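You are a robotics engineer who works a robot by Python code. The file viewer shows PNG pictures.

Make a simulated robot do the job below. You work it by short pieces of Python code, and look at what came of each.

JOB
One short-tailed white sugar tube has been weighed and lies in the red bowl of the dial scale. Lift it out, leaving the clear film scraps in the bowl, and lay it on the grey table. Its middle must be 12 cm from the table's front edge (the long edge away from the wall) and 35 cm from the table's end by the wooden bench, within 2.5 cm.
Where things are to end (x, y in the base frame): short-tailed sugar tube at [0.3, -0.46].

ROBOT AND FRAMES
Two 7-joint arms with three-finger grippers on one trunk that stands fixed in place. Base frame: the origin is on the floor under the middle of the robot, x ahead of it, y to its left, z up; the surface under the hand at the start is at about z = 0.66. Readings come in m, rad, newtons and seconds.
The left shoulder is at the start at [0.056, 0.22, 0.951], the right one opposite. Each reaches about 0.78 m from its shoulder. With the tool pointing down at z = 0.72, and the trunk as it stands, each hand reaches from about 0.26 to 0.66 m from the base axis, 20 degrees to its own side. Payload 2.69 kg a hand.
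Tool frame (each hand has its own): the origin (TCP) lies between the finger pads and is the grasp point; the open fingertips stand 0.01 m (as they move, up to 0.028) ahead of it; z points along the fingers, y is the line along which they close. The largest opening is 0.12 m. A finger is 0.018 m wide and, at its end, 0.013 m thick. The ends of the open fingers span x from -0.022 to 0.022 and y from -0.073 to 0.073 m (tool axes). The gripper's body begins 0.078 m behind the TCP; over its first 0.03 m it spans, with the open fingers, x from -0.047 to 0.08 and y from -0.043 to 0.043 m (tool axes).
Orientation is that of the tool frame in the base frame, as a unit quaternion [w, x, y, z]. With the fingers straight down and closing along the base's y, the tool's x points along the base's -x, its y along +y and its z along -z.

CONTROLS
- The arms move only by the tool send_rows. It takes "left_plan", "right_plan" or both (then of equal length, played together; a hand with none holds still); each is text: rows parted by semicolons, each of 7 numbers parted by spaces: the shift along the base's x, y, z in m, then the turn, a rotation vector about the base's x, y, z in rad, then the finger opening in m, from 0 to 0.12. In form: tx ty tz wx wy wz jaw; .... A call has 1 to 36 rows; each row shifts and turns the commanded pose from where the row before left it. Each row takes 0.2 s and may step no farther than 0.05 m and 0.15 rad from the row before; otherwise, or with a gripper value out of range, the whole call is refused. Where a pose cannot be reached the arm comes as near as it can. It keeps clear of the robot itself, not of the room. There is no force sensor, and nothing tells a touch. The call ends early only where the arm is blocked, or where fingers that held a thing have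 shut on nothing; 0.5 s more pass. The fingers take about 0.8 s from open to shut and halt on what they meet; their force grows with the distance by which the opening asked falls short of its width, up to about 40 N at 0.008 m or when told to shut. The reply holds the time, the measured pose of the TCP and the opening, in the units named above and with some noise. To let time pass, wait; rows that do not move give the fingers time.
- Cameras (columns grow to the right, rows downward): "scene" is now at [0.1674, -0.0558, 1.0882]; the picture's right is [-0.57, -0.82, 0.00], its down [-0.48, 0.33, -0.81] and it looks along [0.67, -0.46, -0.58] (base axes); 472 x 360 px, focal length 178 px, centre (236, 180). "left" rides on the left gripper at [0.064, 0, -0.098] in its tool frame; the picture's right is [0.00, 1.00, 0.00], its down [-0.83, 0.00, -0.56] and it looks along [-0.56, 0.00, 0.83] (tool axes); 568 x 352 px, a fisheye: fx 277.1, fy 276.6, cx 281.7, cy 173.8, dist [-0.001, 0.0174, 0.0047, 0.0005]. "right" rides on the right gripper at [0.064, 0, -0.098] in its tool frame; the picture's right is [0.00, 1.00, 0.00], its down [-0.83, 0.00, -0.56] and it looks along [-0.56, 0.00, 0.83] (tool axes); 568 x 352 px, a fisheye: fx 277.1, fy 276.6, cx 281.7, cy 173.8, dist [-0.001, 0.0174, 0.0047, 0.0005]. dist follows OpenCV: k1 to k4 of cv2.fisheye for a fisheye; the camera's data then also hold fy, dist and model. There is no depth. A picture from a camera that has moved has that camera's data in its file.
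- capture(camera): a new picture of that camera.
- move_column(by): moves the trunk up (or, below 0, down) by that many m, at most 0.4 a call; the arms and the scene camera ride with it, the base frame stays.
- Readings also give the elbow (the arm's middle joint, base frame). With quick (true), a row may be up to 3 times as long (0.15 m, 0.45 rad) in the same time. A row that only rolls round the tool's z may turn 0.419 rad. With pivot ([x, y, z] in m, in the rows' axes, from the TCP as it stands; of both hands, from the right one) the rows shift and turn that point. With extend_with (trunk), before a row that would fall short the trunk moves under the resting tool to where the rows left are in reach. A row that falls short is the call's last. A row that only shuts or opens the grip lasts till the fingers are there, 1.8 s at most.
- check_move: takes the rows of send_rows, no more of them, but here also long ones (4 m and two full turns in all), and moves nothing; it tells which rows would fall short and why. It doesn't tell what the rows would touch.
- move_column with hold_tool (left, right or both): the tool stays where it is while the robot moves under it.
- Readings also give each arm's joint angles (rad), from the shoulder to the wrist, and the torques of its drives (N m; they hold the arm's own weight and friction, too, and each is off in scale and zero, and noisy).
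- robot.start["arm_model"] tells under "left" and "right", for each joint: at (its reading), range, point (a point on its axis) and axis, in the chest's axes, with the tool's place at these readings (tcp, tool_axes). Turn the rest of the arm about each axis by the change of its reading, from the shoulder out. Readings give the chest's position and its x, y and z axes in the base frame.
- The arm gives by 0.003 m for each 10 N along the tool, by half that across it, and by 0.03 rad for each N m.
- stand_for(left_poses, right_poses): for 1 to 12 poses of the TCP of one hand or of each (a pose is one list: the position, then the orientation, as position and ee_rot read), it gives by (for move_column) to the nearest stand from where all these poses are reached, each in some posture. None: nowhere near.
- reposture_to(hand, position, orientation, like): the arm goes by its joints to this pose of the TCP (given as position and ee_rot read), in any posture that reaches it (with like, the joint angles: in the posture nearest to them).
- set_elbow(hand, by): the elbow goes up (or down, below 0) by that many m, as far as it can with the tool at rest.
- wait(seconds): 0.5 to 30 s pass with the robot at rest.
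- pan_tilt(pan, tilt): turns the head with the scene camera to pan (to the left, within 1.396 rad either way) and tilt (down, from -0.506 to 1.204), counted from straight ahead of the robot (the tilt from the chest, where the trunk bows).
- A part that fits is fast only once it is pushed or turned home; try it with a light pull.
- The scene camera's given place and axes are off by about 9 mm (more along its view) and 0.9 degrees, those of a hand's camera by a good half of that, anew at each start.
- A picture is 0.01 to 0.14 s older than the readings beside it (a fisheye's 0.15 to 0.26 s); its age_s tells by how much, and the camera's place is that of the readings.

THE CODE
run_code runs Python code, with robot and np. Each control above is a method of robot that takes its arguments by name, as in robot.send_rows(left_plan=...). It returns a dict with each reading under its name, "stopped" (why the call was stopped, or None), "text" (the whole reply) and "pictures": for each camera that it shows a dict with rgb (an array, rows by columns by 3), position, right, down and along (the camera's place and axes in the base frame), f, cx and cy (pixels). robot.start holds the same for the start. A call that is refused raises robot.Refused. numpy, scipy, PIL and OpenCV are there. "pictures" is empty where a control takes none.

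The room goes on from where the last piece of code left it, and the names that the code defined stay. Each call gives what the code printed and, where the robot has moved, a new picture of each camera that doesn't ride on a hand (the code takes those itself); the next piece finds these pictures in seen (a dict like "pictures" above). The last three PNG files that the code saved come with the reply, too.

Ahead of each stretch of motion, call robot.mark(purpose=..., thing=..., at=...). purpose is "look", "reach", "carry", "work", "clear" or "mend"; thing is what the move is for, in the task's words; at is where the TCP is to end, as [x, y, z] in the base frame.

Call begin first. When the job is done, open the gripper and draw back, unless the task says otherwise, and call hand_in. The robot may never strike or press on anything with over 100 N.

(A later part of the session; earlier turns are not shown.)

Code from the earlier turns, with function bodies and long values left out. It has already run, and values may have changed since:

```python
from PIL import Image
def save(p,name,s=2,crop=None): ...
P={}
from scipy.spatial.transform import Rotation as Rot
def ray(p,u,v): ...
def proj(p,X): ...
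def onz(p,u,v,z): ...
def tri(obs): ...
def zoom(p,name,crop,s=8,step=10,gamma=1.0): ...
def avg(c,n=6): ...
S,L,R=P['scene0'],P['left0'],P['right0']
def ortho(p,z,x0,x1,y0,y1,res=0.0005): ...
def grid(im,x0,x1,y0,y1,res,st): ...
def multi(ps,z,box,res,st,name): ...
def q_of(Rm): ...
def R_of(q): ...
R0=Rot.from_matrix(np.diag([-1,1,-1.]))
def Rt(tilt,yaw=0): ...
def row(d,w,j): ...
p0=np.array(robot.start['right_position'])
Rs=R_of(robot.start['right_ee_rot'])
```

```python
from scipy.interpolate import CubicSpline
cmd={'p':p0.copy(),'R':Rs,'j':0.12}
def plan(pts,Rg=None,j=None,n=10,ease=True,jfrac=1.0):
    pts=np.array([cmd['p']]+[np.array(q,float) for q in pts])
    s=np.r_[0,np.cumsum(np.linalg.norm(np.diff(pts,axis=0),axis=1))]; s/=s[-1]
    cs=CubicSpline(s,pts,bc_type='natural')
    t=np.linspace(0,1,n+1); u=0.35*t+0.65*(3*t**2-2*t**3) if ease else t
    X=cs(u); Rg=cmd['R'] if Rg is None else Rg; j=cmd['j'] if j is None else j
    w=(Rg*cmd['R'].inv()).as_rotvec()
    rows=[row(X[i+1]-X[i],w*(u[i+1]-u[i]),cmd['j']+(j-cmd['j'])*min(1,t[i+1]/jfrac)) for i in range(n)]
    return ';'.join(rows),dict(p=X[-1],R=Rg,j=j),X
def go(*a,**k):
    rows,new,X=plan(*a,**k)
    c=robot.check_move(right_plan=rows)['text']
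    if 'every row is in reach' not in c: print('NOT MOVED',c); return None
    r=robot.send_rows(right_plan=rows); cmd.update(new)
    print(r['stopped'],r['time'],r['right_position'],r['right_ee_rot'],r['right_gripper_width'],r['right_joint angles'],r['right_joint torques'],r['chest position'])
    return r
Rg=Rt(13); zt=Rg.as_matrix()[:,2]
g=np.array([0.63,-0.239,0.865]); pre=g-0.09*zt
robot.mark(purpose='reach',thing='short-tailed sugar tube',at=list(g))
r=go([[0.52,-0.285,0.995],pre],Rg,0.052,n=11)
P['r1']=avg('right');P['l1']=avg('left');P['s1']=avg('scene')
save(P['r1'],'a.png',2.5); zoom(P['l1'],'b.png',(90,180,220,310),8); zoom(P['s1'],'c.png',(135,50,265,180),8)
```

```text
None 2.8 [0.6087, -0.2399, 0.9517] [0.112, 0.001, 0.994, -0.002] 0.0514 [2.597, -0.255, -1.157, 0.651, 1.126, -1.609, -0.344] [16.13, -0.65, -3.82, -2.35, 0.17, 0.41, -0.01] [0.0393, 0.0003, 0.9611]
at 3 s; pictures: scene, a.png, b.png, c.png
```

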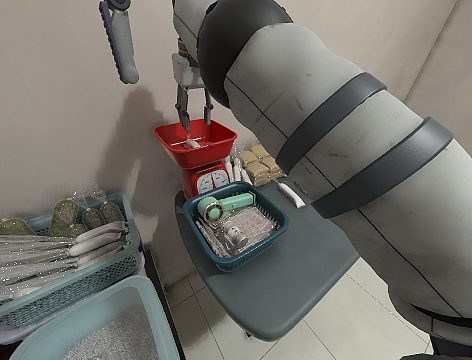

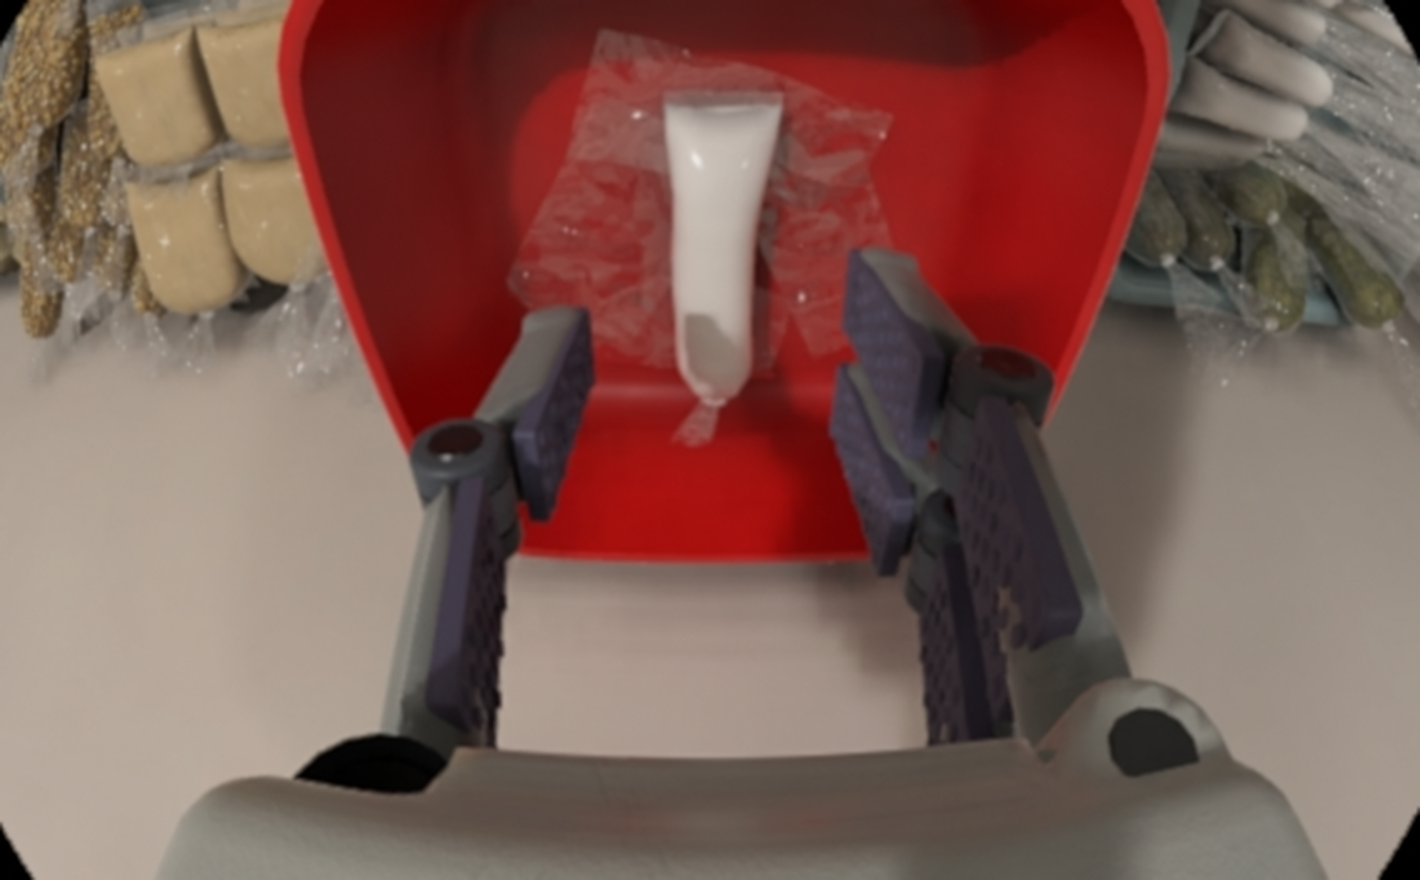

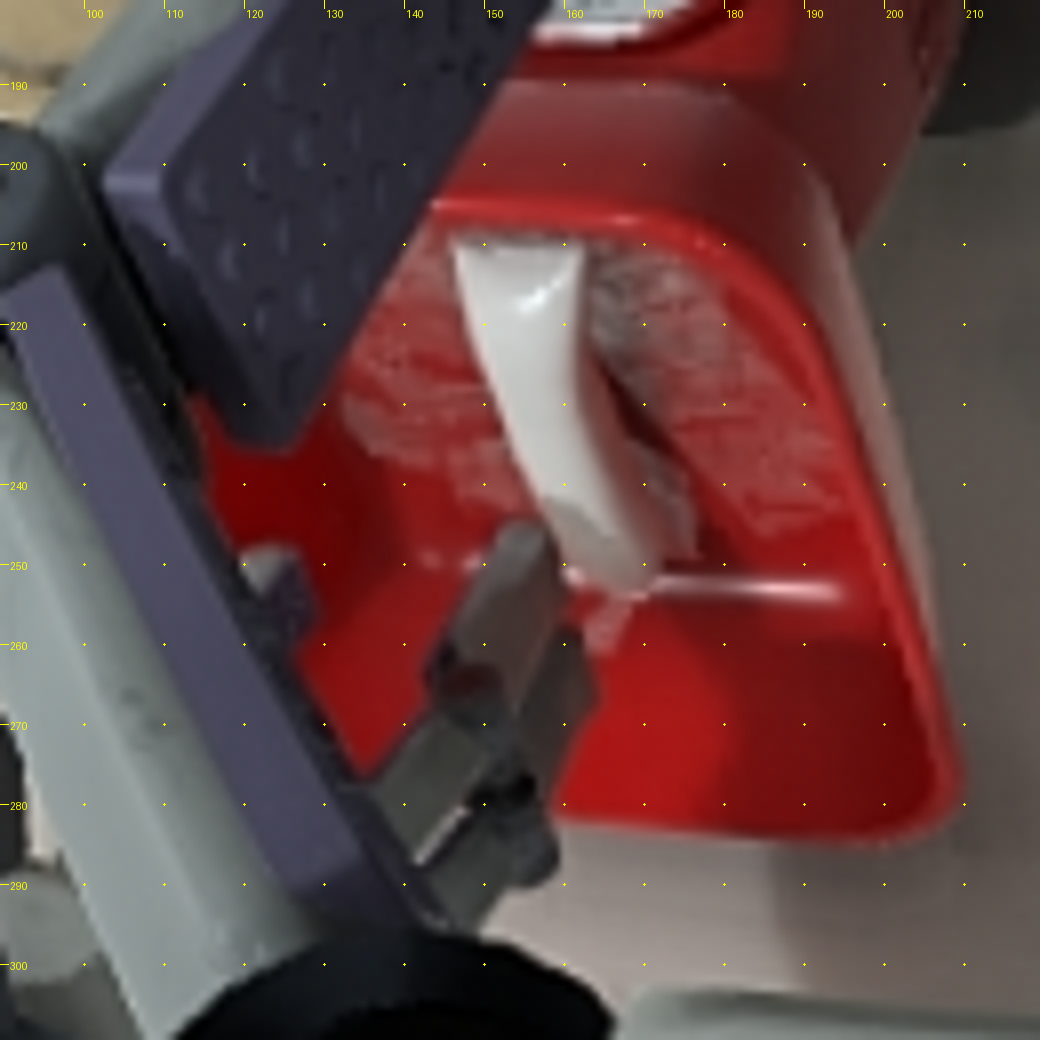

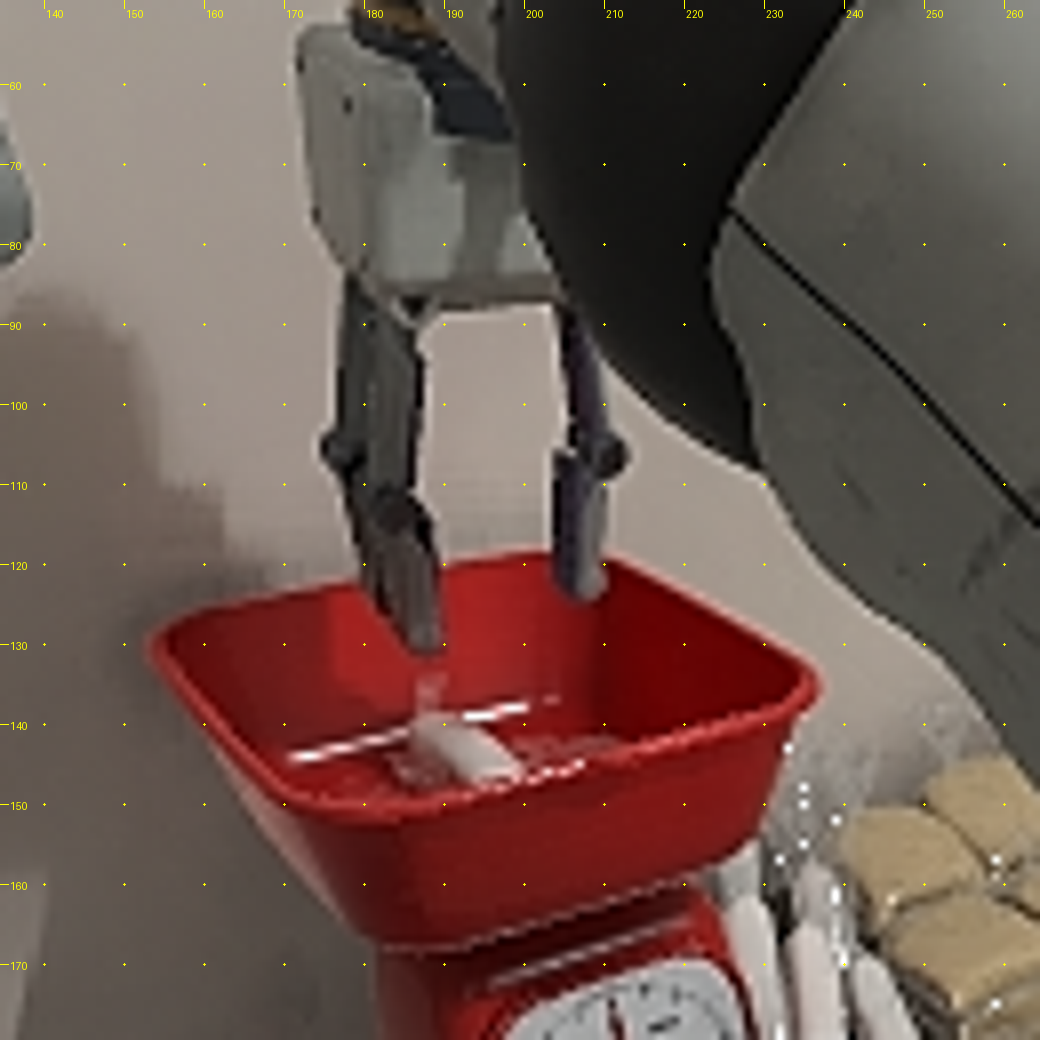

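```python
R1,L1,S1=P['r1'],P['l1'],P['s1']
zoom(R1,'a.png',(195,0,375,190),6)
zoom(R1,'b.png',(190,90,390,240),6)
zoom(L1,'c.png',(115,200,205,275),12,5)
print({k:v for k,v in R1.items() if k!='rgb'})
for nm,ob in dict(neck=[(L1,167,254.3),(R,386,279),(R1,285,161)],cP=[(L1,162.3,210),(R1,312,41)],cM=[(L1,146,210.3),(R1,266,41)]).items():
    print(nm,tri(ob))
print(tri([(R,386,279),(R1,285,161)]))
```

```text
{'position': array([ 0.5254, -0.2386,  1.0331]), 'right': array([-0.0023,  1.    , -0.0069]), 'down': array([0.6874, 0.0065, 0.7262]), 'along': array([ 0.7262, -0.003 , -0.6874]), 'f': 277.1, 'cx': 281.7, 'cy': 173.8, 'fy': 276.6, 'dist': array([-0.001 ,  0.0174,  0.0047,  0.0005]), 'model': 'fisheye', 'age_s': 0.185}
neck (array([ 0.6981384 , -0.23874372,  0.84925201]), [array([0.7, 1.7]), array([ 0.5, -0.2]), array([-2.5, -3.4])])
cP (array([ 0.59037028, -0.2198997 ,  0.83464389]), [array([1.2, 1.7]), array([-2.8, -4.1])])
cM (array([ 0.59082556, -0.2532145 ,  0.8359184 ]), [array([1.2, 1.4]), array([-2.9, -3.4])])
(array([ 0.70650574, -0.23615539,  0.84452767]), [array([-0.1,  0.2]), array([ 0.2, -0.4])])
at 3 s; pictures: a.png, b.png, c.png
```

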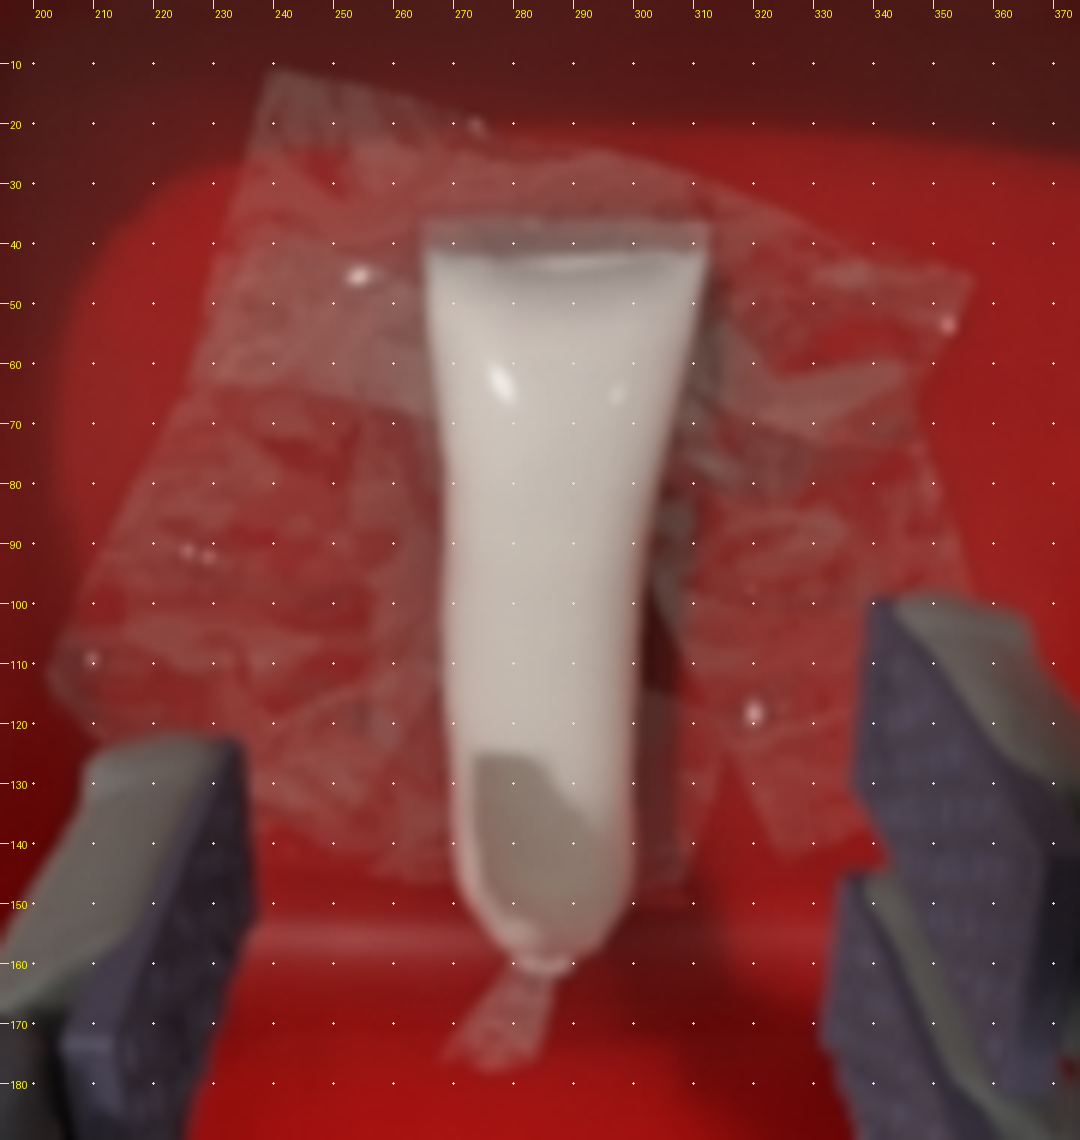

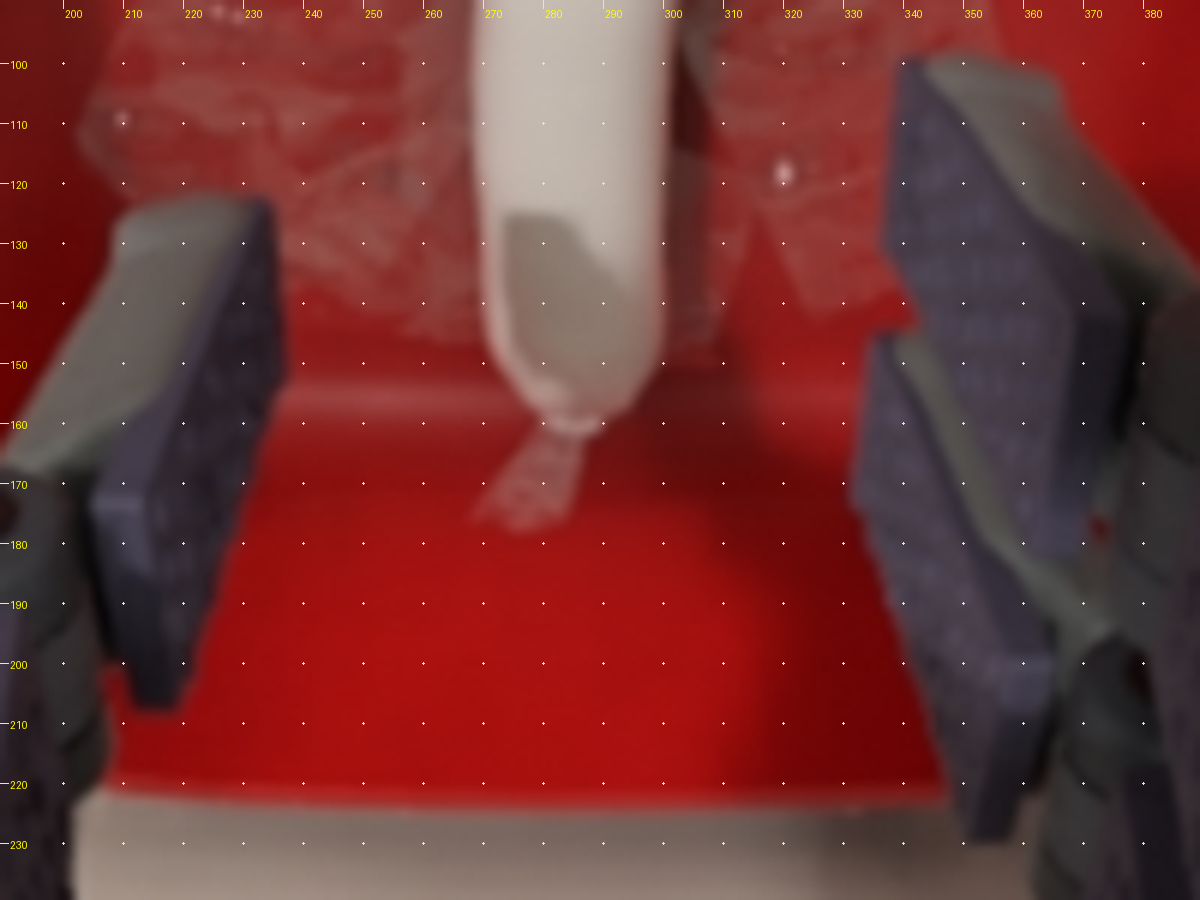

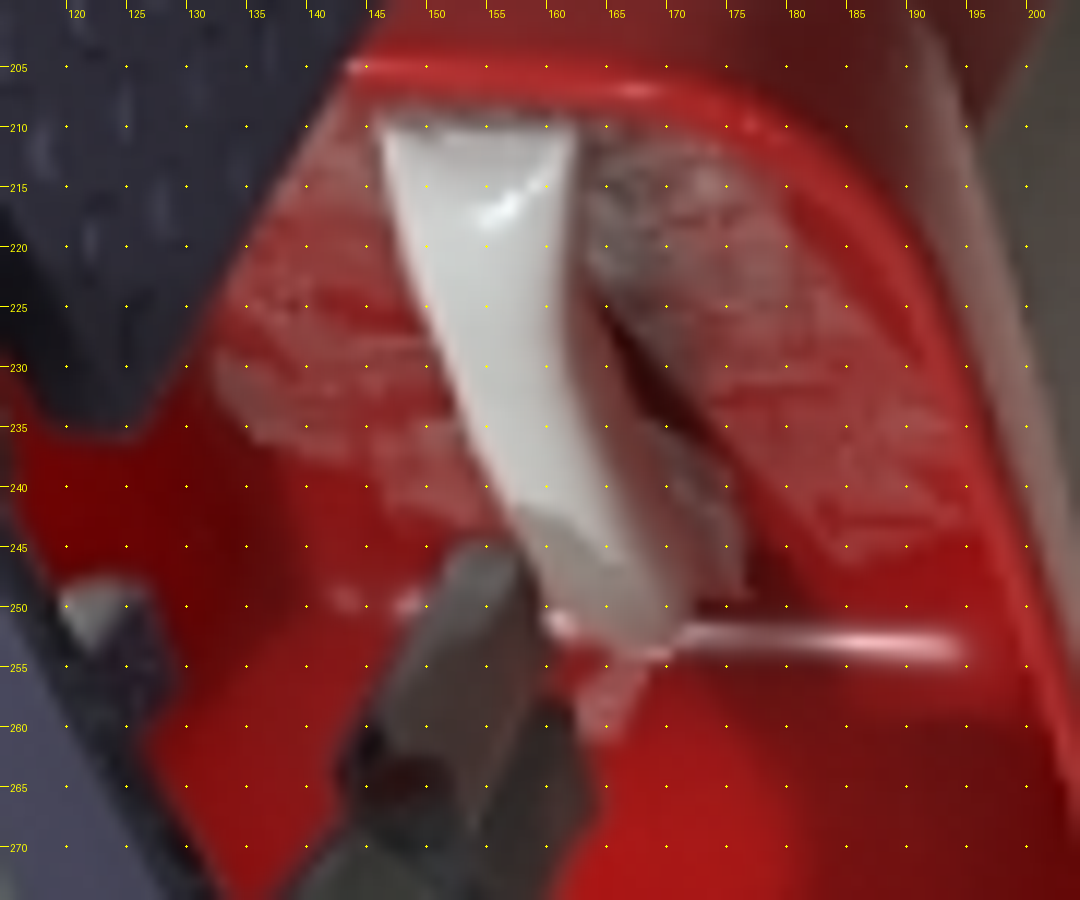

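```python
def tiles(items,name,h=14,s=12,cols=4):
    ims=[]
    for p,u,v in items:
        u=int(round(u));v=int(round(v)); zoom(p,'/tmp/t.jpg',(u-h,v-h,u+h,v+h),s,5,0.7); ims.append(Image.open('/tmp/t.jpg').copy())
    w=ims[0].width+4;W=Image.new('RGB',(w*cols,w*((len(ims)-1)//cols+1)))
    for i,m in enumerate(ims): W.paste(m,((i%cols)*w,(i//cols)*w))
    W.save(name)
tiles([(R,161,140),(R,168,170),(R,417,116),(R,409,148),(R,403,164),(R,398,191),(L,158,142),(L,165,171),(L,414,115),(L,407,147),(L,402,162),(L,396,189)],'a.png')
tiles([(L,71,85),(R,237,57),(S,301,206),(R,135,70),(L,78,137),(R,229,131),(S,279,183),(L,24,97),(L,306,212),(R1,467,104),(L,326,211),(R1,487,105)],'b.png')
```

```text
at 3 s; pictures: a.png, b.png
```

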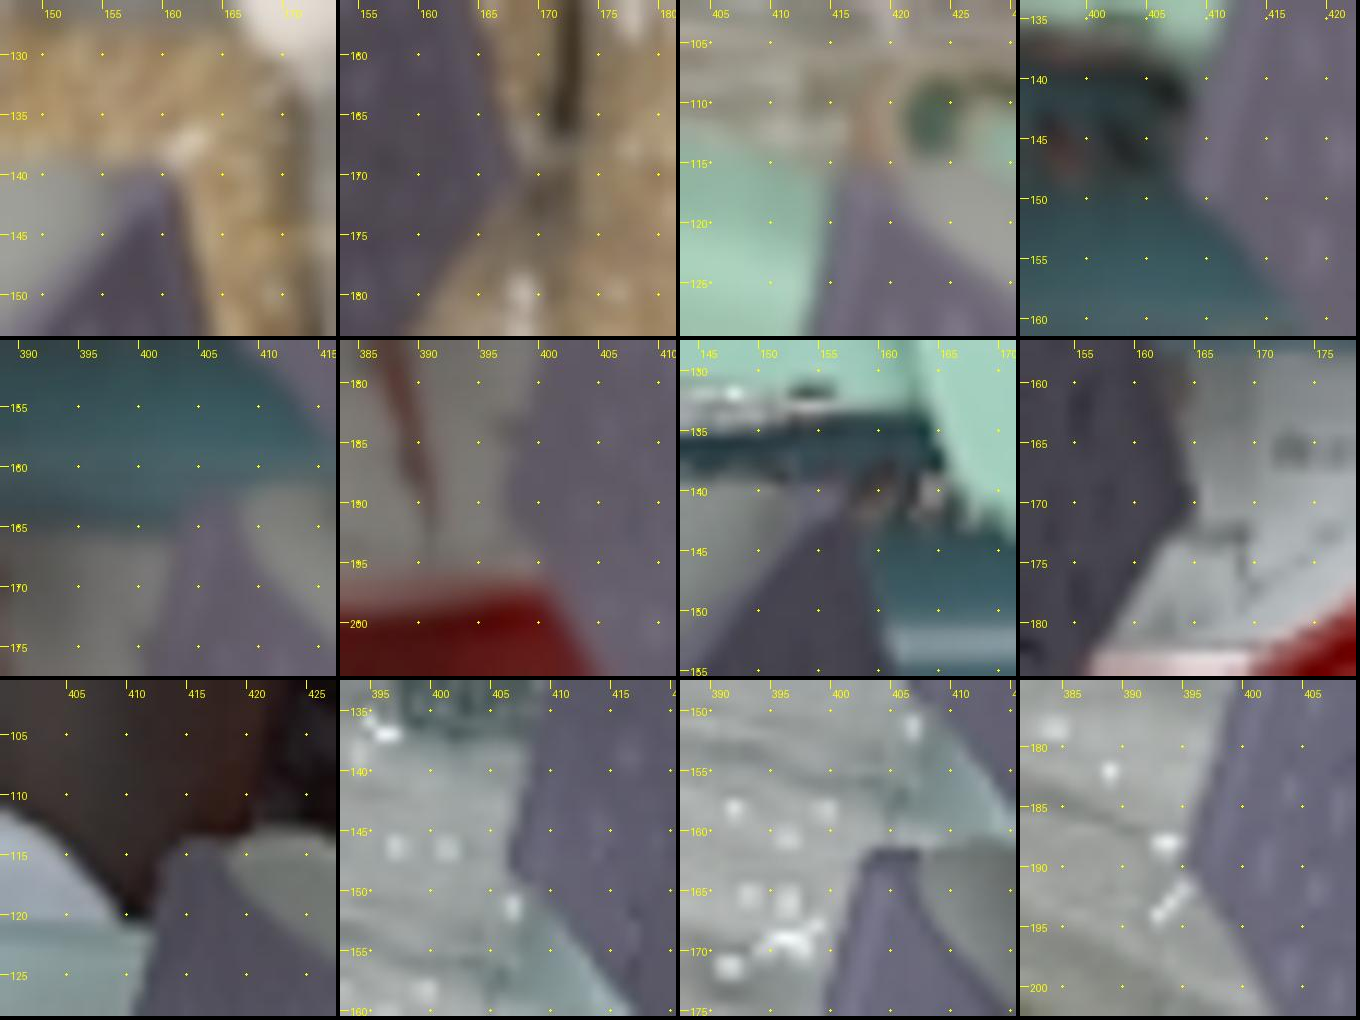

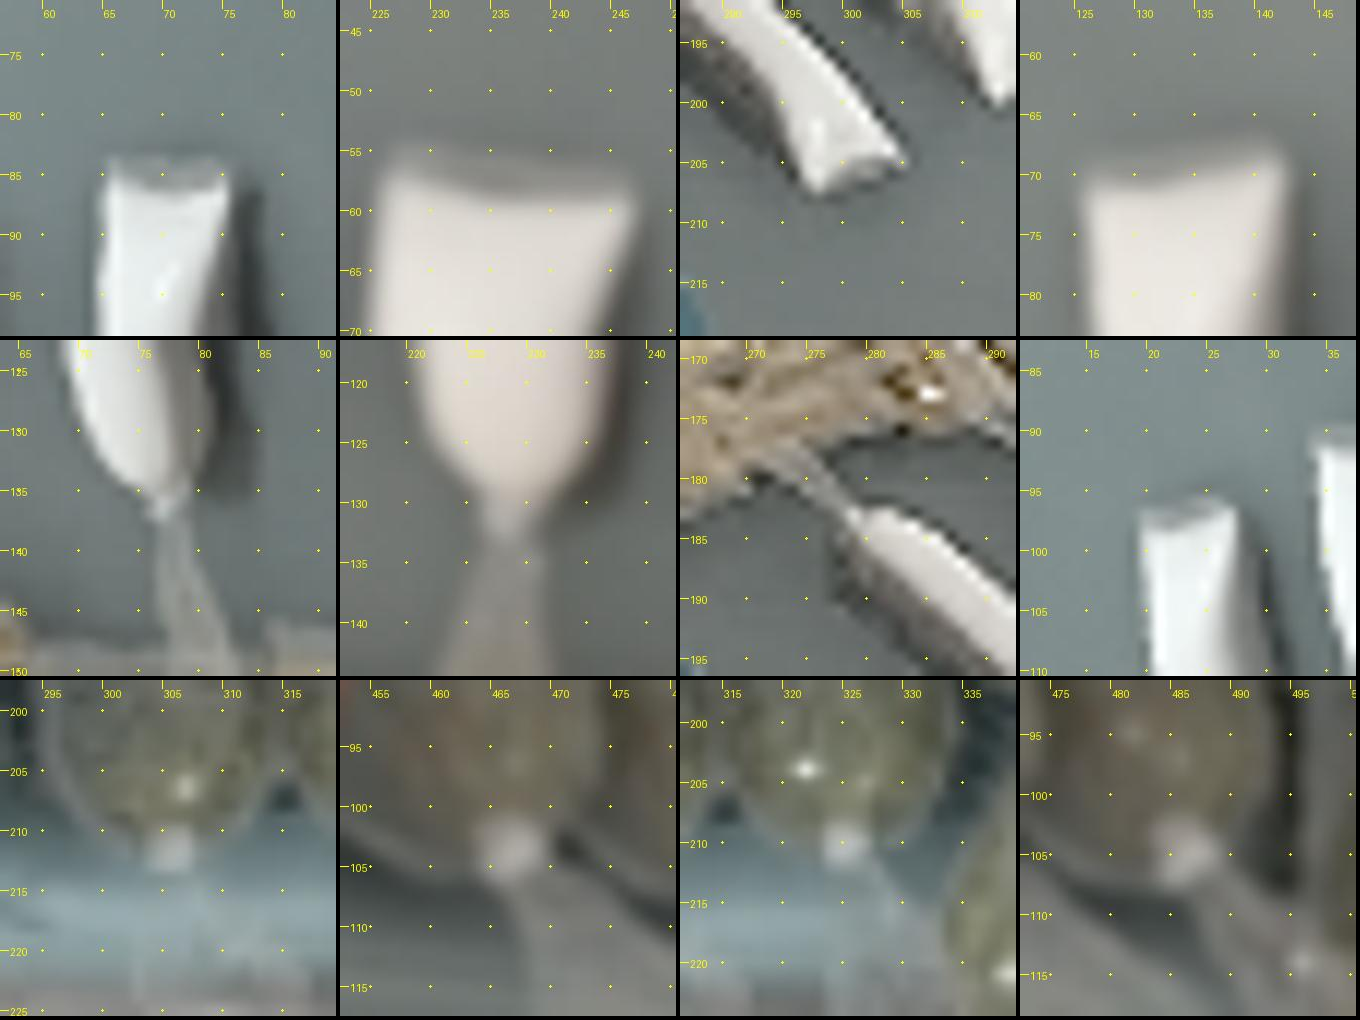

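```python
from scipy.optimize import least_squares
def axes(p):
    A=np.array([p['right'],p['down'],p['along']]).T; U,_,V=np.linalg.svd(A); return U@V
def adj(p,e,e2=np.zeros(3)):
    A=axes(p); B=A@Rot.from_rotvec(e[3:]+e2).as_matrix(); q=dict(p)
    q['position']=p['position']+A@e[:3]; q['right'],q['down'],q['along']=B.T; return q
a=np.arctan2(0.5579,0.8299)
Tc=dict(R); Tc.update(position=np.array([0.064,0,-0.098]),right=np.array([0,1.,0]),down=np.array([-np.cos(a),0,-np.sin(a)]),along=np.array([-np.sin(a),0,np.cos(a)]))
views={'S':(S,0),'L':(L,1),'L1':(L1,1),'R':(R,2),'R1':(R1,2),'S1':(S1,0)}
pts={'neck':[('S1',187.3,139),('L1',167.5,254.2),('R',386,279),('R1',284.5,160.5)],
'cP':[('L1',162.5,209.8),('R1',312.5,41)],'cM':[('L1',146.2,210),('R1',265,41.5)],
'tail':[('S1',188.5,134),('L1',163.5,260.7),('R',384,287),('R1',276,176.5)],
'film1':[('L1',184.7,246.5),('R1',325.5,142.5),('R',405.5,266)],
'film2':[('L1',176.7,249.5),('R1',308.5,150)],
'film3':[('L1',132,230),('R1',202,112)],
'tA':[('L',75.6,85.5),('R',247,59),('S',297.7,207.5)],'tB':[('L',65.2,85),('R',226,56.5),('S',305,204.8)],
'tN':[('L',77.3,136),('R',228.3,131),('S',278.7,183.3)],
'tC':[('L',27.4,96.5),('R',142.5,68.5)],'tD':[('L',19.6,98),('R',125.8,71)],
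'g1':[('L',305.8,211.7),('R1',466.7,103.5)],'g2':[('L',325.3,210),('R1',486.2,104.7)],
}
fx=[(0.009,-1),(-0.009,-1),(0.022,1),(0.004,1),(-0.004,1),(-0.022,1)]
fR0=[(161,139.7),(168.5,170),(415.7,116),(408,149),(403,163),(397,191)]
fL0=[(157.5,140),(165.2,171),(413,114),(406.3,148.5),(402.5,161.7),(395.5,190)]
fR1=[(234.5,122.5),(237.3,153),(339.5,99.3),(336.3,131),(334.5,144.7),(331,173)]
extra=[]
def solve():
    names=list(pts); vn=list(views)
    X0=np.array([tri([(views[v][0],u,w) for v,u,w in pts[n]])[0] for n in names])
    def unpack(x):
        E=x[:18].reshape(3,6); F=x[18:23]; E2=x[23:23+3*len(vn)].reshape(-1,3); X=x[23+3*len(vn):].reshape(-1,3)
        return E,F,E2,X,{v:adj(views[v][0],E[views[v][1]],E2[i]) for i,v in enumerate(vn)}
    def res(x):
        E,F,E2,X,C=unpack(x); r=[]
        for i,n in enumerate(names):
            for v,u,w in pts[n]: r+=list((proj(C[v],X[i])-[u,w])/(1.2 if n[:4] in('film','tail') else 0.6))
        for obs,e,h,z in [(fR0,E[2],0.06,0.01+F[0]),(fL0,E[1],0.06,0.01+F[0]),(fR1,E[2],0.0258,0.0275+F[1])]:
            c=adj(Tc,e)
            for k,((xx,sg),o) in enumerate(zip(fx,obs)): r+=list((proj(c,[xx+(F[2] if k%2 else -F[2]),sg*(h+F[3]),z+F[4]])-o)/1.0)
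        r+=list(F/[0.001,0.001,0.001,0.0005,0.001])
        r+=list(E[0]/([0.007]*3+[0.012]*3))+list(E[1]/([0.003]*3+[0.007]*3))+list(E[2]/([0.003]*3+[0.007]*3))+list(E2.ravel()/0.002)
        return np.array(r)
    s=least_squares(res,np.r_[np.zeros(23+3*len(vn)),X0.ravel()],x_scale=0.003)
    E,F,E2,X,C=unpack(s.x); sd=np.sqrt(np.diag(np.linalg.inv(s.jac.T@s.jac)))[23+3*len(vn):].reshape(-1,3)
    print('cost',s.cost,len(s.fun)-len(s.x)); print(E.round(4),F.round(4))
    for i,n in enumerate(names): print(n,X[i].round(4),sd[i].round(4),[tuple((proj(C[v],X[i])-[u,w]).round(1).tolist()) for v,u,w in pts[n]])
    return E,F,C,dict(zip(names,X))
E,F,C,XX=solve()
# tube outline: section by section
def sect(x,edges):
    pass
for v,(ul,ur) in {60:(266.5,309),80:(268.3,304),100:(268.3,301.5),120:(269,300.5),140:(270,300)}.items():
    for z in [0.84]:
        a1,a2=onz(C['R1'],ul,v,z),onz(C['R1'],ur,v,z); print(v,((a1+a2)/2).round(4),round(a2[1]-a1[1],4))
multi([C['L1'],C['R'],C['R1']],0.84,(0.54,0.74,-0.30,-0.18),0.00025,0.01,'a.png')
```

```text
cost 12.569484638053043 66
[[ 0.0026  0.0042 -0.0089 -0.0082  0.0093 -0.0064]
 [-0.0013  0.0001 -0.0023 -0.0116  0.0048 -0.0002]
 [-0.0022  0.001  -0.0032 -0.003   0.0007 -0.0007]] [0.0003 0.0001 0.0001 0.0002 0.0005]
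neck [ 0.7024 -0.2391  0.851 ] [0.0027 0.001  0.003 ] [(-0.2, 0.0), (-0.1, -0.0), (0.1, -0.2), (-0.1, 0.1)]
cP [ 0.5919 -0.2197  0.8388] [0.0013 0.0007 0.0029] [(0.3, 0.3), (-0.1, -0.1)]
cM [ 0.5928 -0.2541  0.8392] [0.0014 0.0007 0.0033] [(-0.1, -0.1), (0.0, 0.0)]
tail [ 0.7079 -0.2463  0.8654] [0.0037 0.0012 0.0036] [(-0.6, -0.1), (-0.4, 0.3), (-0.6, 0.6), (0.4, -0.6)]
film1 [ 0.6909 -0.2006  0.837 ] [0.0035 0.0013 0.004 ] [(0.5, 0.0), (-0.2, -0.4), (0.1, 0.9)]
film2 [ 0.6932 -0.217   0.8457] [0.0045 0.0013 0.005 ] [(0.2, 0.5), (-0.1, -0.2)]
film3 [ 0.6609 -0.3148  0.8297] [0.0056 0.0035 0.0079] [(0.4, 0.5), (-0.2, -0.2)]
tA [ 0.3906 -0.4778  0.6581] [0.0019 0.0025 0.0054] [(-0.0, -0.1), (0.0, 0.0), (0.0, -0.0)]
tB [ 0.3854 -0.5124  0.6558] [0.0019 0.0029 0.0058] [(0.1, 0.1), (0.0, 0.1), (0.3, 0.0)]
tN [ 0.5171 -0.5162  0.6651] [0.003  0.0032 0.006 ] [(0.0, 0.3), (0.0, -0.1), (0.1, 0.1)]
tC [ 0.3942 -0.6673  0.6532] [0.0024 0.0064 0.0086] [(-0.0, -0.1), (0.0, 0.1)]
tD [ 0.3944 -0.7033  0.6527] [0.0025 0.0076 0.0094] [(0.1, 0.2), (-0.0, -0.1)]
g1 [0.7093 0.0471 0.7073] [0.0035 0.0026 0.0047] [(-0.0, -0.1), (0.0, 0.1)]
g2 [0.7091 0.0932 0.7024] [0.0037 0.0029 0.0049] [(-0.1, -0.2), (0.0, 0.1)]
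60 [ 0.6074 -0.2374  0.84  ] 0.0318
80 [ 0.6248 -0.2384  0.84  ] 0.0279
100 [ 0.6435 -0.2392  0.84  ] 0.0272
120 [ 0.6639 -0.2391  0.84  ] 0.0273
140 [ 0.6866 -0.2387  0.84  ] 0.0275
at 3 s; pictures: a.png
```

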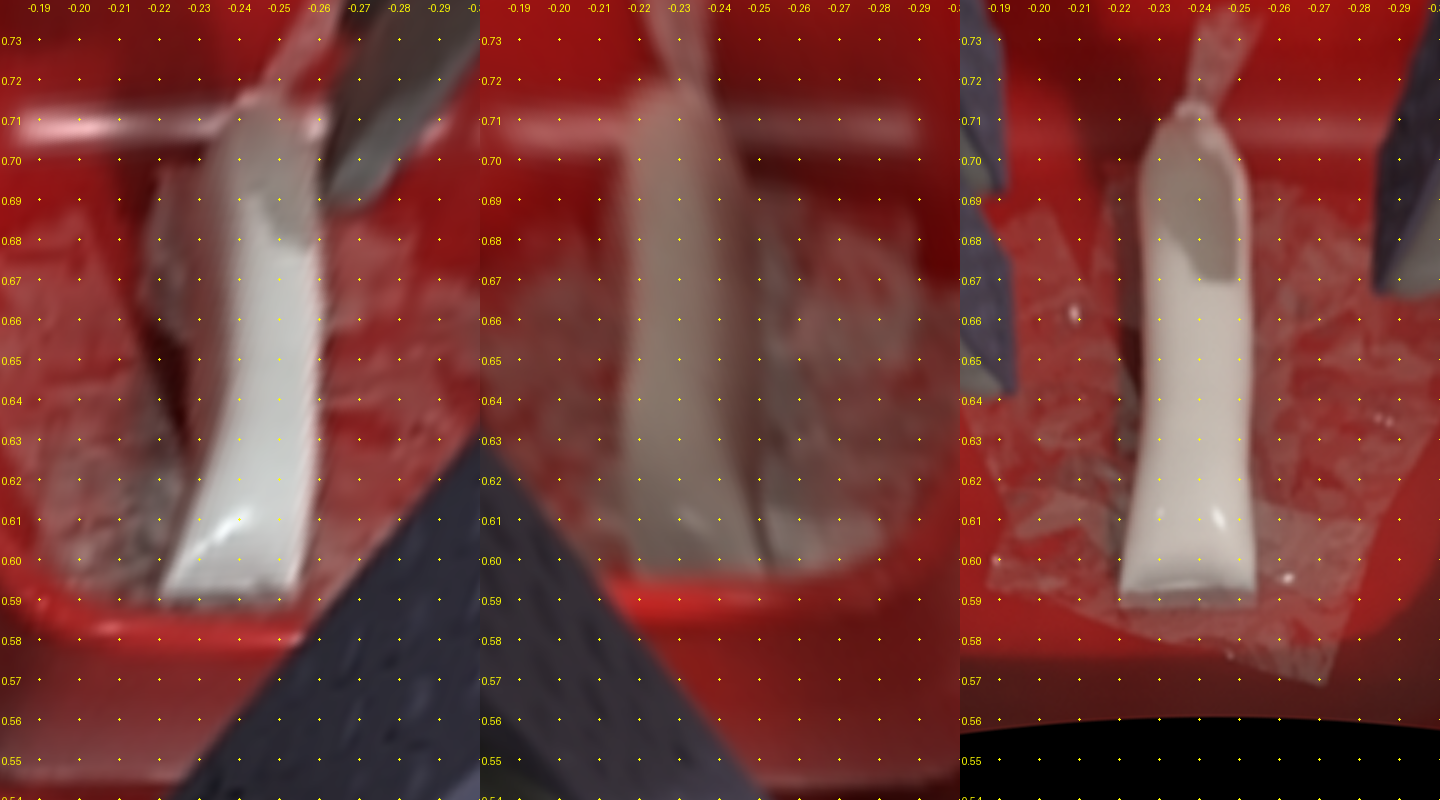

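```python
g=np.array([0.640,-0.238,0.872])
robot.mark(purpose='reach',thing='short-tailed sugar tube',at=list(g))
r=go([g],n=7)
if r:
    P['r2']=avg('right');P['l2']=avg('left');P['s2']=avg('scene')
    save(P['r2'],'a.png',2.5); zoom(P['l2'],'b.png',(115,195,205,275),12,5); zoom(P['r2'],'c.png',(180,20,390,250),5)
```

```text
None 4.5 [0.6393, -0.2388, 0.8715] [0.113, 0.0, 0.994, -0.002] 0.0514 [2.435, -0.239, -1.168, 0.611, 1.185, -1.471, -0.325] [15.81, 0.39, -3.05, -2.92, 0.06, 0.38, -0.01] [0.0395, 0.0004, 0.9602]
at 5 s; pictures: scene, a.png, b.png, c.png
```

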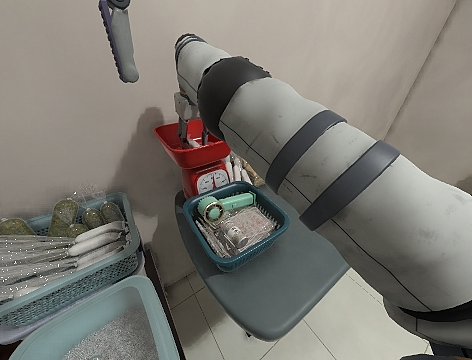

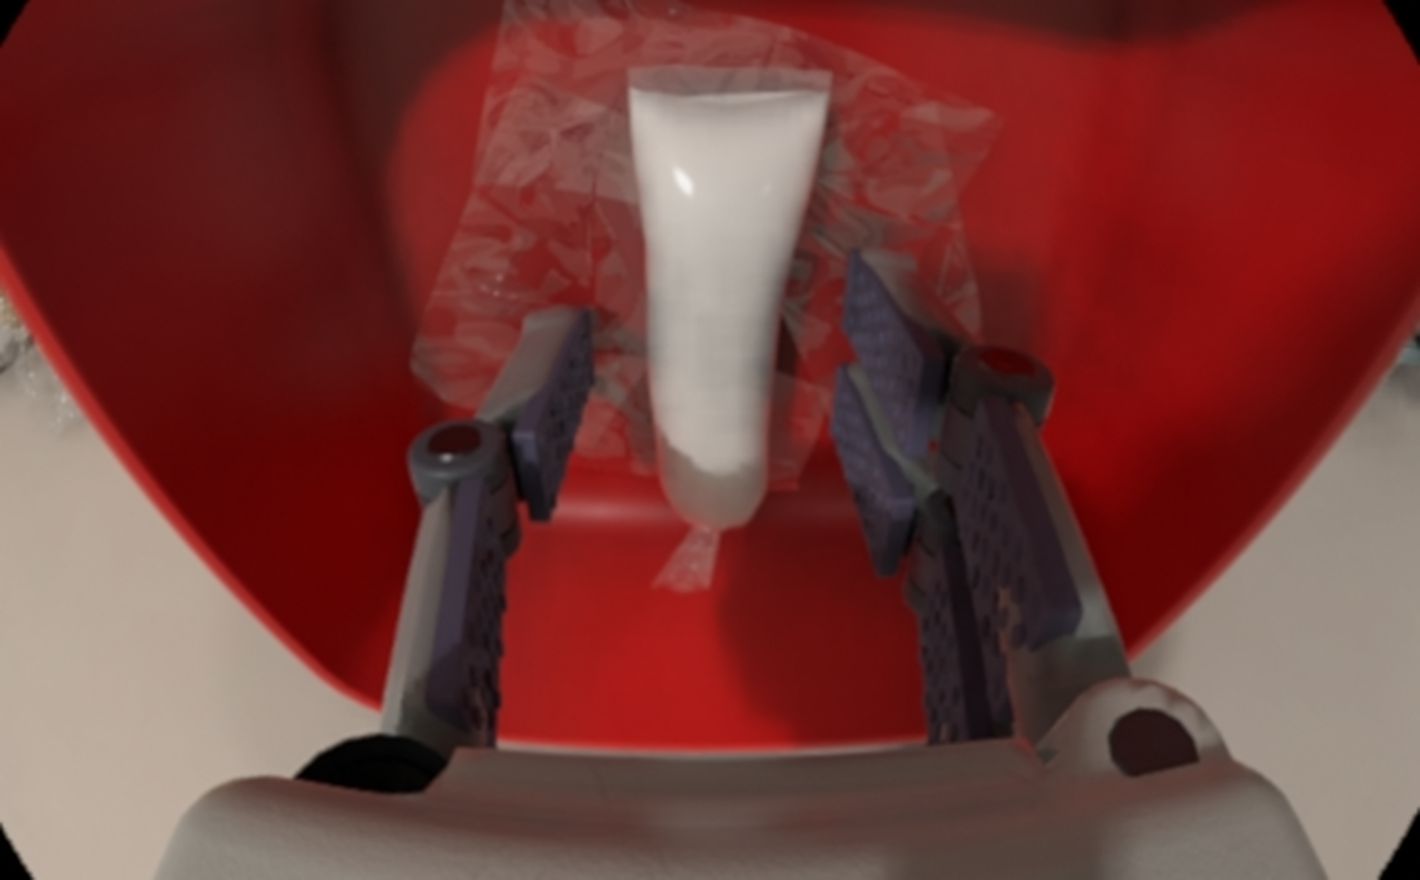

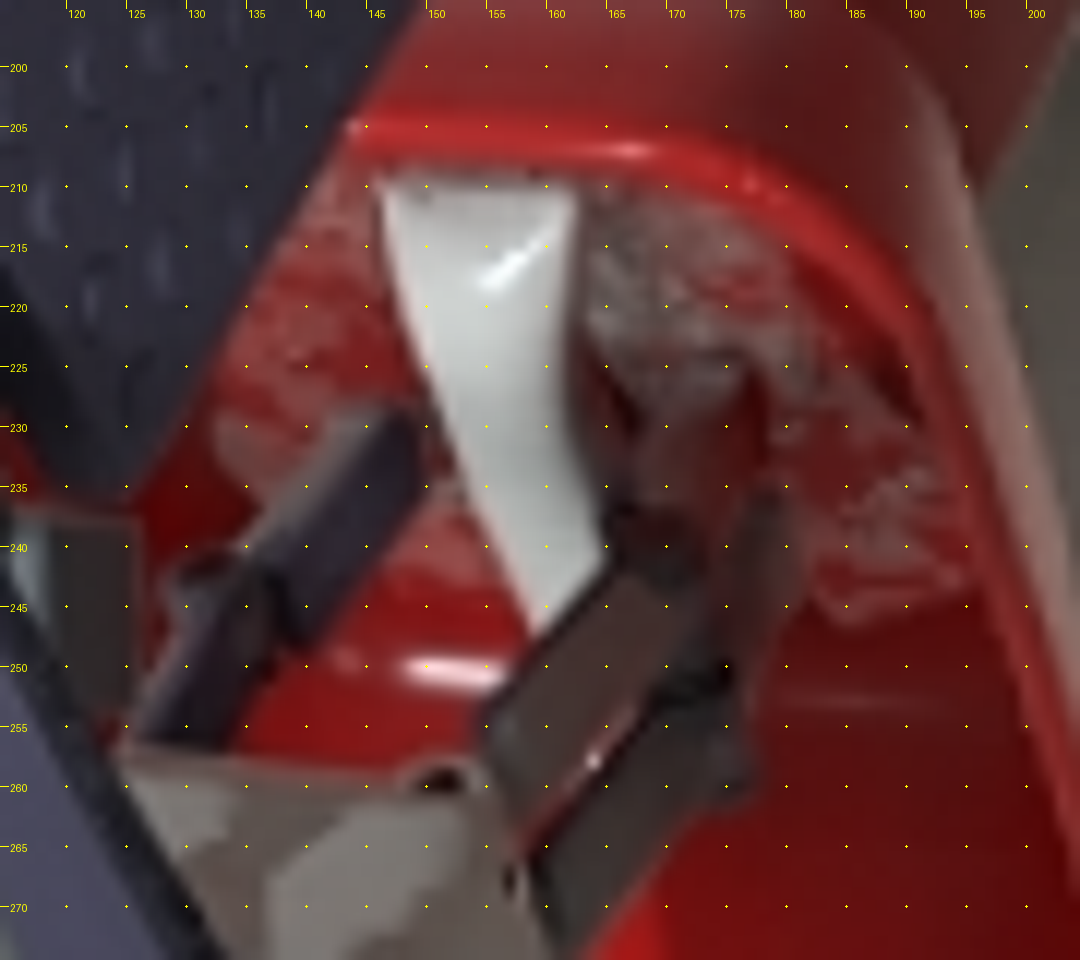

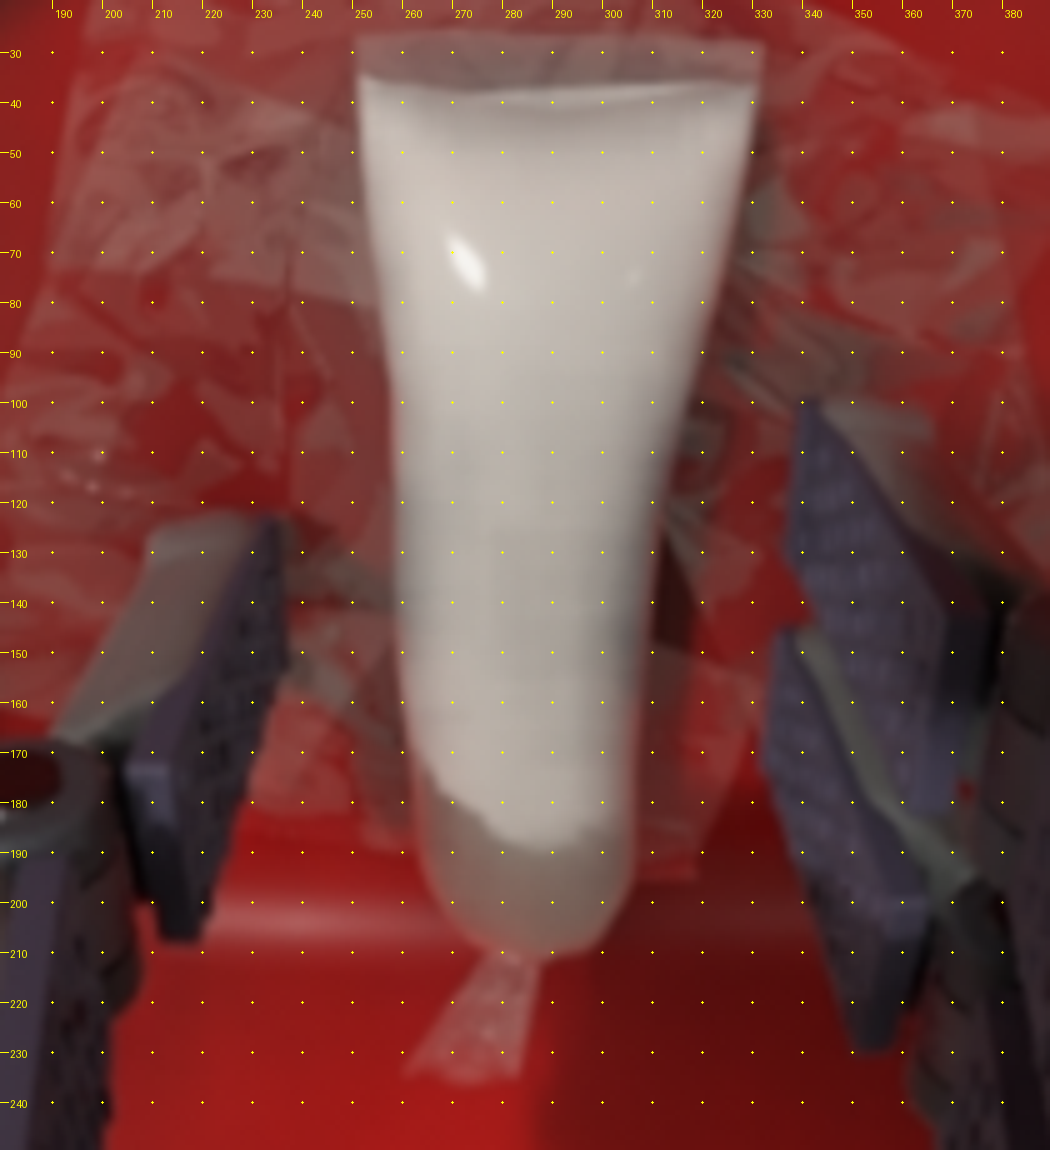

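```python
R2=P['r2']; views['R2']=(R2,2)
pts['cP'].append(('R2',331.5,36.5)); pts['cM'].append(('R2',251,34.5)); pts['tail'].append(('R2',273,234.5))
pts['film2'].append(('R2',318.5,195.5)); pts['film3'].append(('R2',164,146))
pts['film4']=[('R1',356.5,46),('R2',400.5,45)]
pts['film5']=[('R1',226.5,63),('R2',190,74)]
pts['sP']=[('R1',313,36.5),('R2',332.3,28)];pts['sM']=[('R1',265,36.5),('R2',250.8,27)]
E,F,C,XX=solve()
Rm=R_of(r['right_ee_rot']);pm=np.array(r['right_position'])
for xx,sg in fx: print((pm+Rm.apply([xx,sg*0.0257,0.028])).round(4))
# heights along the tube from its width in two views
for z in [0.846,0.85,0.854]:
    print(z)
    for nm,ed in [('R1',{60:(266.5,309),80:(268.3,304),100:(268.3,301.5),120:(269,300.5),140:(270,300)}),('R2',{70:(254.5,324),100:(257.5,316),130:(258.5,311),160:(260.5,307.5),180:(262,306.5)})]:
        print('  ',nm,[(round(float(onz(C[nm],a_,v,z)[0]),3),round(float((onz(C[nm],a_,v,z)+onz(C[nm],b_,v,z))[1]/2),4),round(float((onz(C[nm],b_,v,z)-onz(C[nm],a_,v,z))[1]),4)) for v,(a_,b_) in ed.items()])
multi([C['R1'],C['R2']],0.835,(0.56,0.72,-0.32,-0.16),0.0002,0.01,'a.png')
```

```text
cost 15.544025499757748 80
[[ 0.0026  0.0042 -0.009  -0.0082  0.0093 -0.0068]
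 [-0.0013  0.0002 -0.0023 -0.0113  0.0046 -0.0003]
 [-0.0025  0.0012 -0.0032 -0.0018  0.0025 -0.0002]] [0.0003 0.0002 0.0001 0.0002 0.0005]
neck [ 0.7017 -0.2388  0.8513] [0.0022 0.0007 0.0025] [(-0.2, 0.0), (-0.0, -0.1), (0.2, -0.2), (-0.1, 0.1)]
cP [ 0.5921 -0.2195  0.8389] [0.001  0.0005 0.0024] [(0.4, 0.4), (-0.1, 0.4), (0.0, -0.4)]
cM [ 0.5917 -0.2538  0.8402] [0.0011 0.0005 0.0029] [(-0.2, -0.1), (0.0, -0.6), (0.0, 0.4)]
tail [ 0.7075 -0.2459  0.8652] [0.0031 0.0007 0.0025] [(-0.6, -0.0), (-0.2, 0.2), (-0.6, 0.5), (0.5, -0.7), (-0.2, 0.2)]
film1 [ 0.6902 -0.2004  0.8375] [0.0032 0.0012 0.0036] [(0.5, -0.0), (-0.2, -0.4), (0.1, 0.9)]
film2 [ 0.6934 -0.2167  0.8445] [0.0035 0.0008 0.0034] [(0.5, 0.2), (-0.1, -0.7), (-0.1, 0.4)]
film3 [ 0.658  -0.3125  0.835 ] [0.0039 0.0026 0.0049] [(-0.0, 1.3), (0.0, 0.6), (-0.1, -0.8)]
tA [ 0.3901 -0.4771  0.659 ] [0.0016 0.002  0.0049] [(-0.0, -0.1), (0.0, 0.1), (0.0, -0.0)]
tB [ 0.385  -0.5116  0.6568] [0.0016 0.0024 0.0053] [(0.1, 0.0), (0.0, 0.1), (0.3, 0.0)]
tN [ 0.5163 -0.5153  0.6661] [0.0027 0.0026 0.0054] [(0.0, 0.3), (0.0, -0.1), (0.1, 0.1)]
tC [ 0.3936 -0.6657  0.6547] [0.0021 0.0054 0.0078] [(-0.0, -0.1), (0.0, 0.1)]
tD [ 0.3938 -0.7015  0.6543] [0.0022 0.0065 0.0085] [(0.1, 0.2), (-0.0, -0.1)]
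g1 [0.708  0.0468 0.7085] [0.0027 0.0024 0.0038] [(-0.0, -0.1), (0.0, 0.1)]
g2 [0.7076 0.0928 0.7038] [0.0028 0.0027 0.0039] [(-0.1, -0.2), (0.0, 0.1)]
film4 [ 0.5949 -0.1849  0.8339] [0.0023 0.0027 0.0066] [(-0.0, -0.6), (-0.0, 0.3)]
film5 [ 0.6089 -0.2835  0.8409] [0.0035 0.0024 0.0074] [(0.1, 0.3), (-0.1, -0.2)]
sP [ 0.5893 -0.2189  0.8354] [0.0024 0.0013 0.0076] [(0.0, 0.0), (-0.0, -0.0)]
sM [ 0.5877 -0.2536  0.8416] [0.0029 0.001  0.0095] [(0.1, -0.1), (-0.0, 0.1)]
[ 0.6368 -0.2646  0.8423]
[ 0.6543 -0.2646  0.8463]
[ 0.6242 -0.2132  0.8392]
[ 0.6417 -0.2132  0.8432]
[ 0.6495 -0.2132  0.845 ]
[ 0.667  -0.2132  0.8491]
0.846
   R1 [(0.605, -0.2373, 0.0309), (0.622, -0.2383, 0.027), (0.64, -0.239, 0.0264), (0.659, -0.239, 0.0264), (0.681, -0.2385, 0.0267)]
   R2 [(0.606, -0.2375, 0.0299), (0.621, -0.2384, 0.0269), (0.639, -0.2391, 0.0263), (0.66, -0.2393, 0.0259), (0.677, -0.239, 0.0264)]
0.85
   R1 [(0.603, -0.2374, 0.0302), (0.62, -0.2383, 0.0265), (0.637, -0.2391, 0.0258), (0.657, -0.239, 0.0258), (0.678, -0.2385, 0.0261)]
   R2 [(0.604, -0.2377, 0.0288), (0.619, -0.2385, 0.026), (0.636, -0.2392, 0.0253), (0.656, -0.2393, 0.025), (0.672, -0.239, 0.0255)]
0.854
   R1 [(0.601, -0.2375, 0.0296), (0.617, -0.2384, 0.0259), (0.635, -0.2391, 0.0253), (0.654, -0.239, 0.0253), (0.675, -0.2386, 0.0256)]
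   R2 [(0.602, -0.2378, 0.0277), (0.617, -0.2386, 0.025), (0.633, -0.2392, 0.0243), (0.652, -0.2394, 0.024), (0.668, -0.2391, 0.0245)]
at 5 s; pictures: a.png
```

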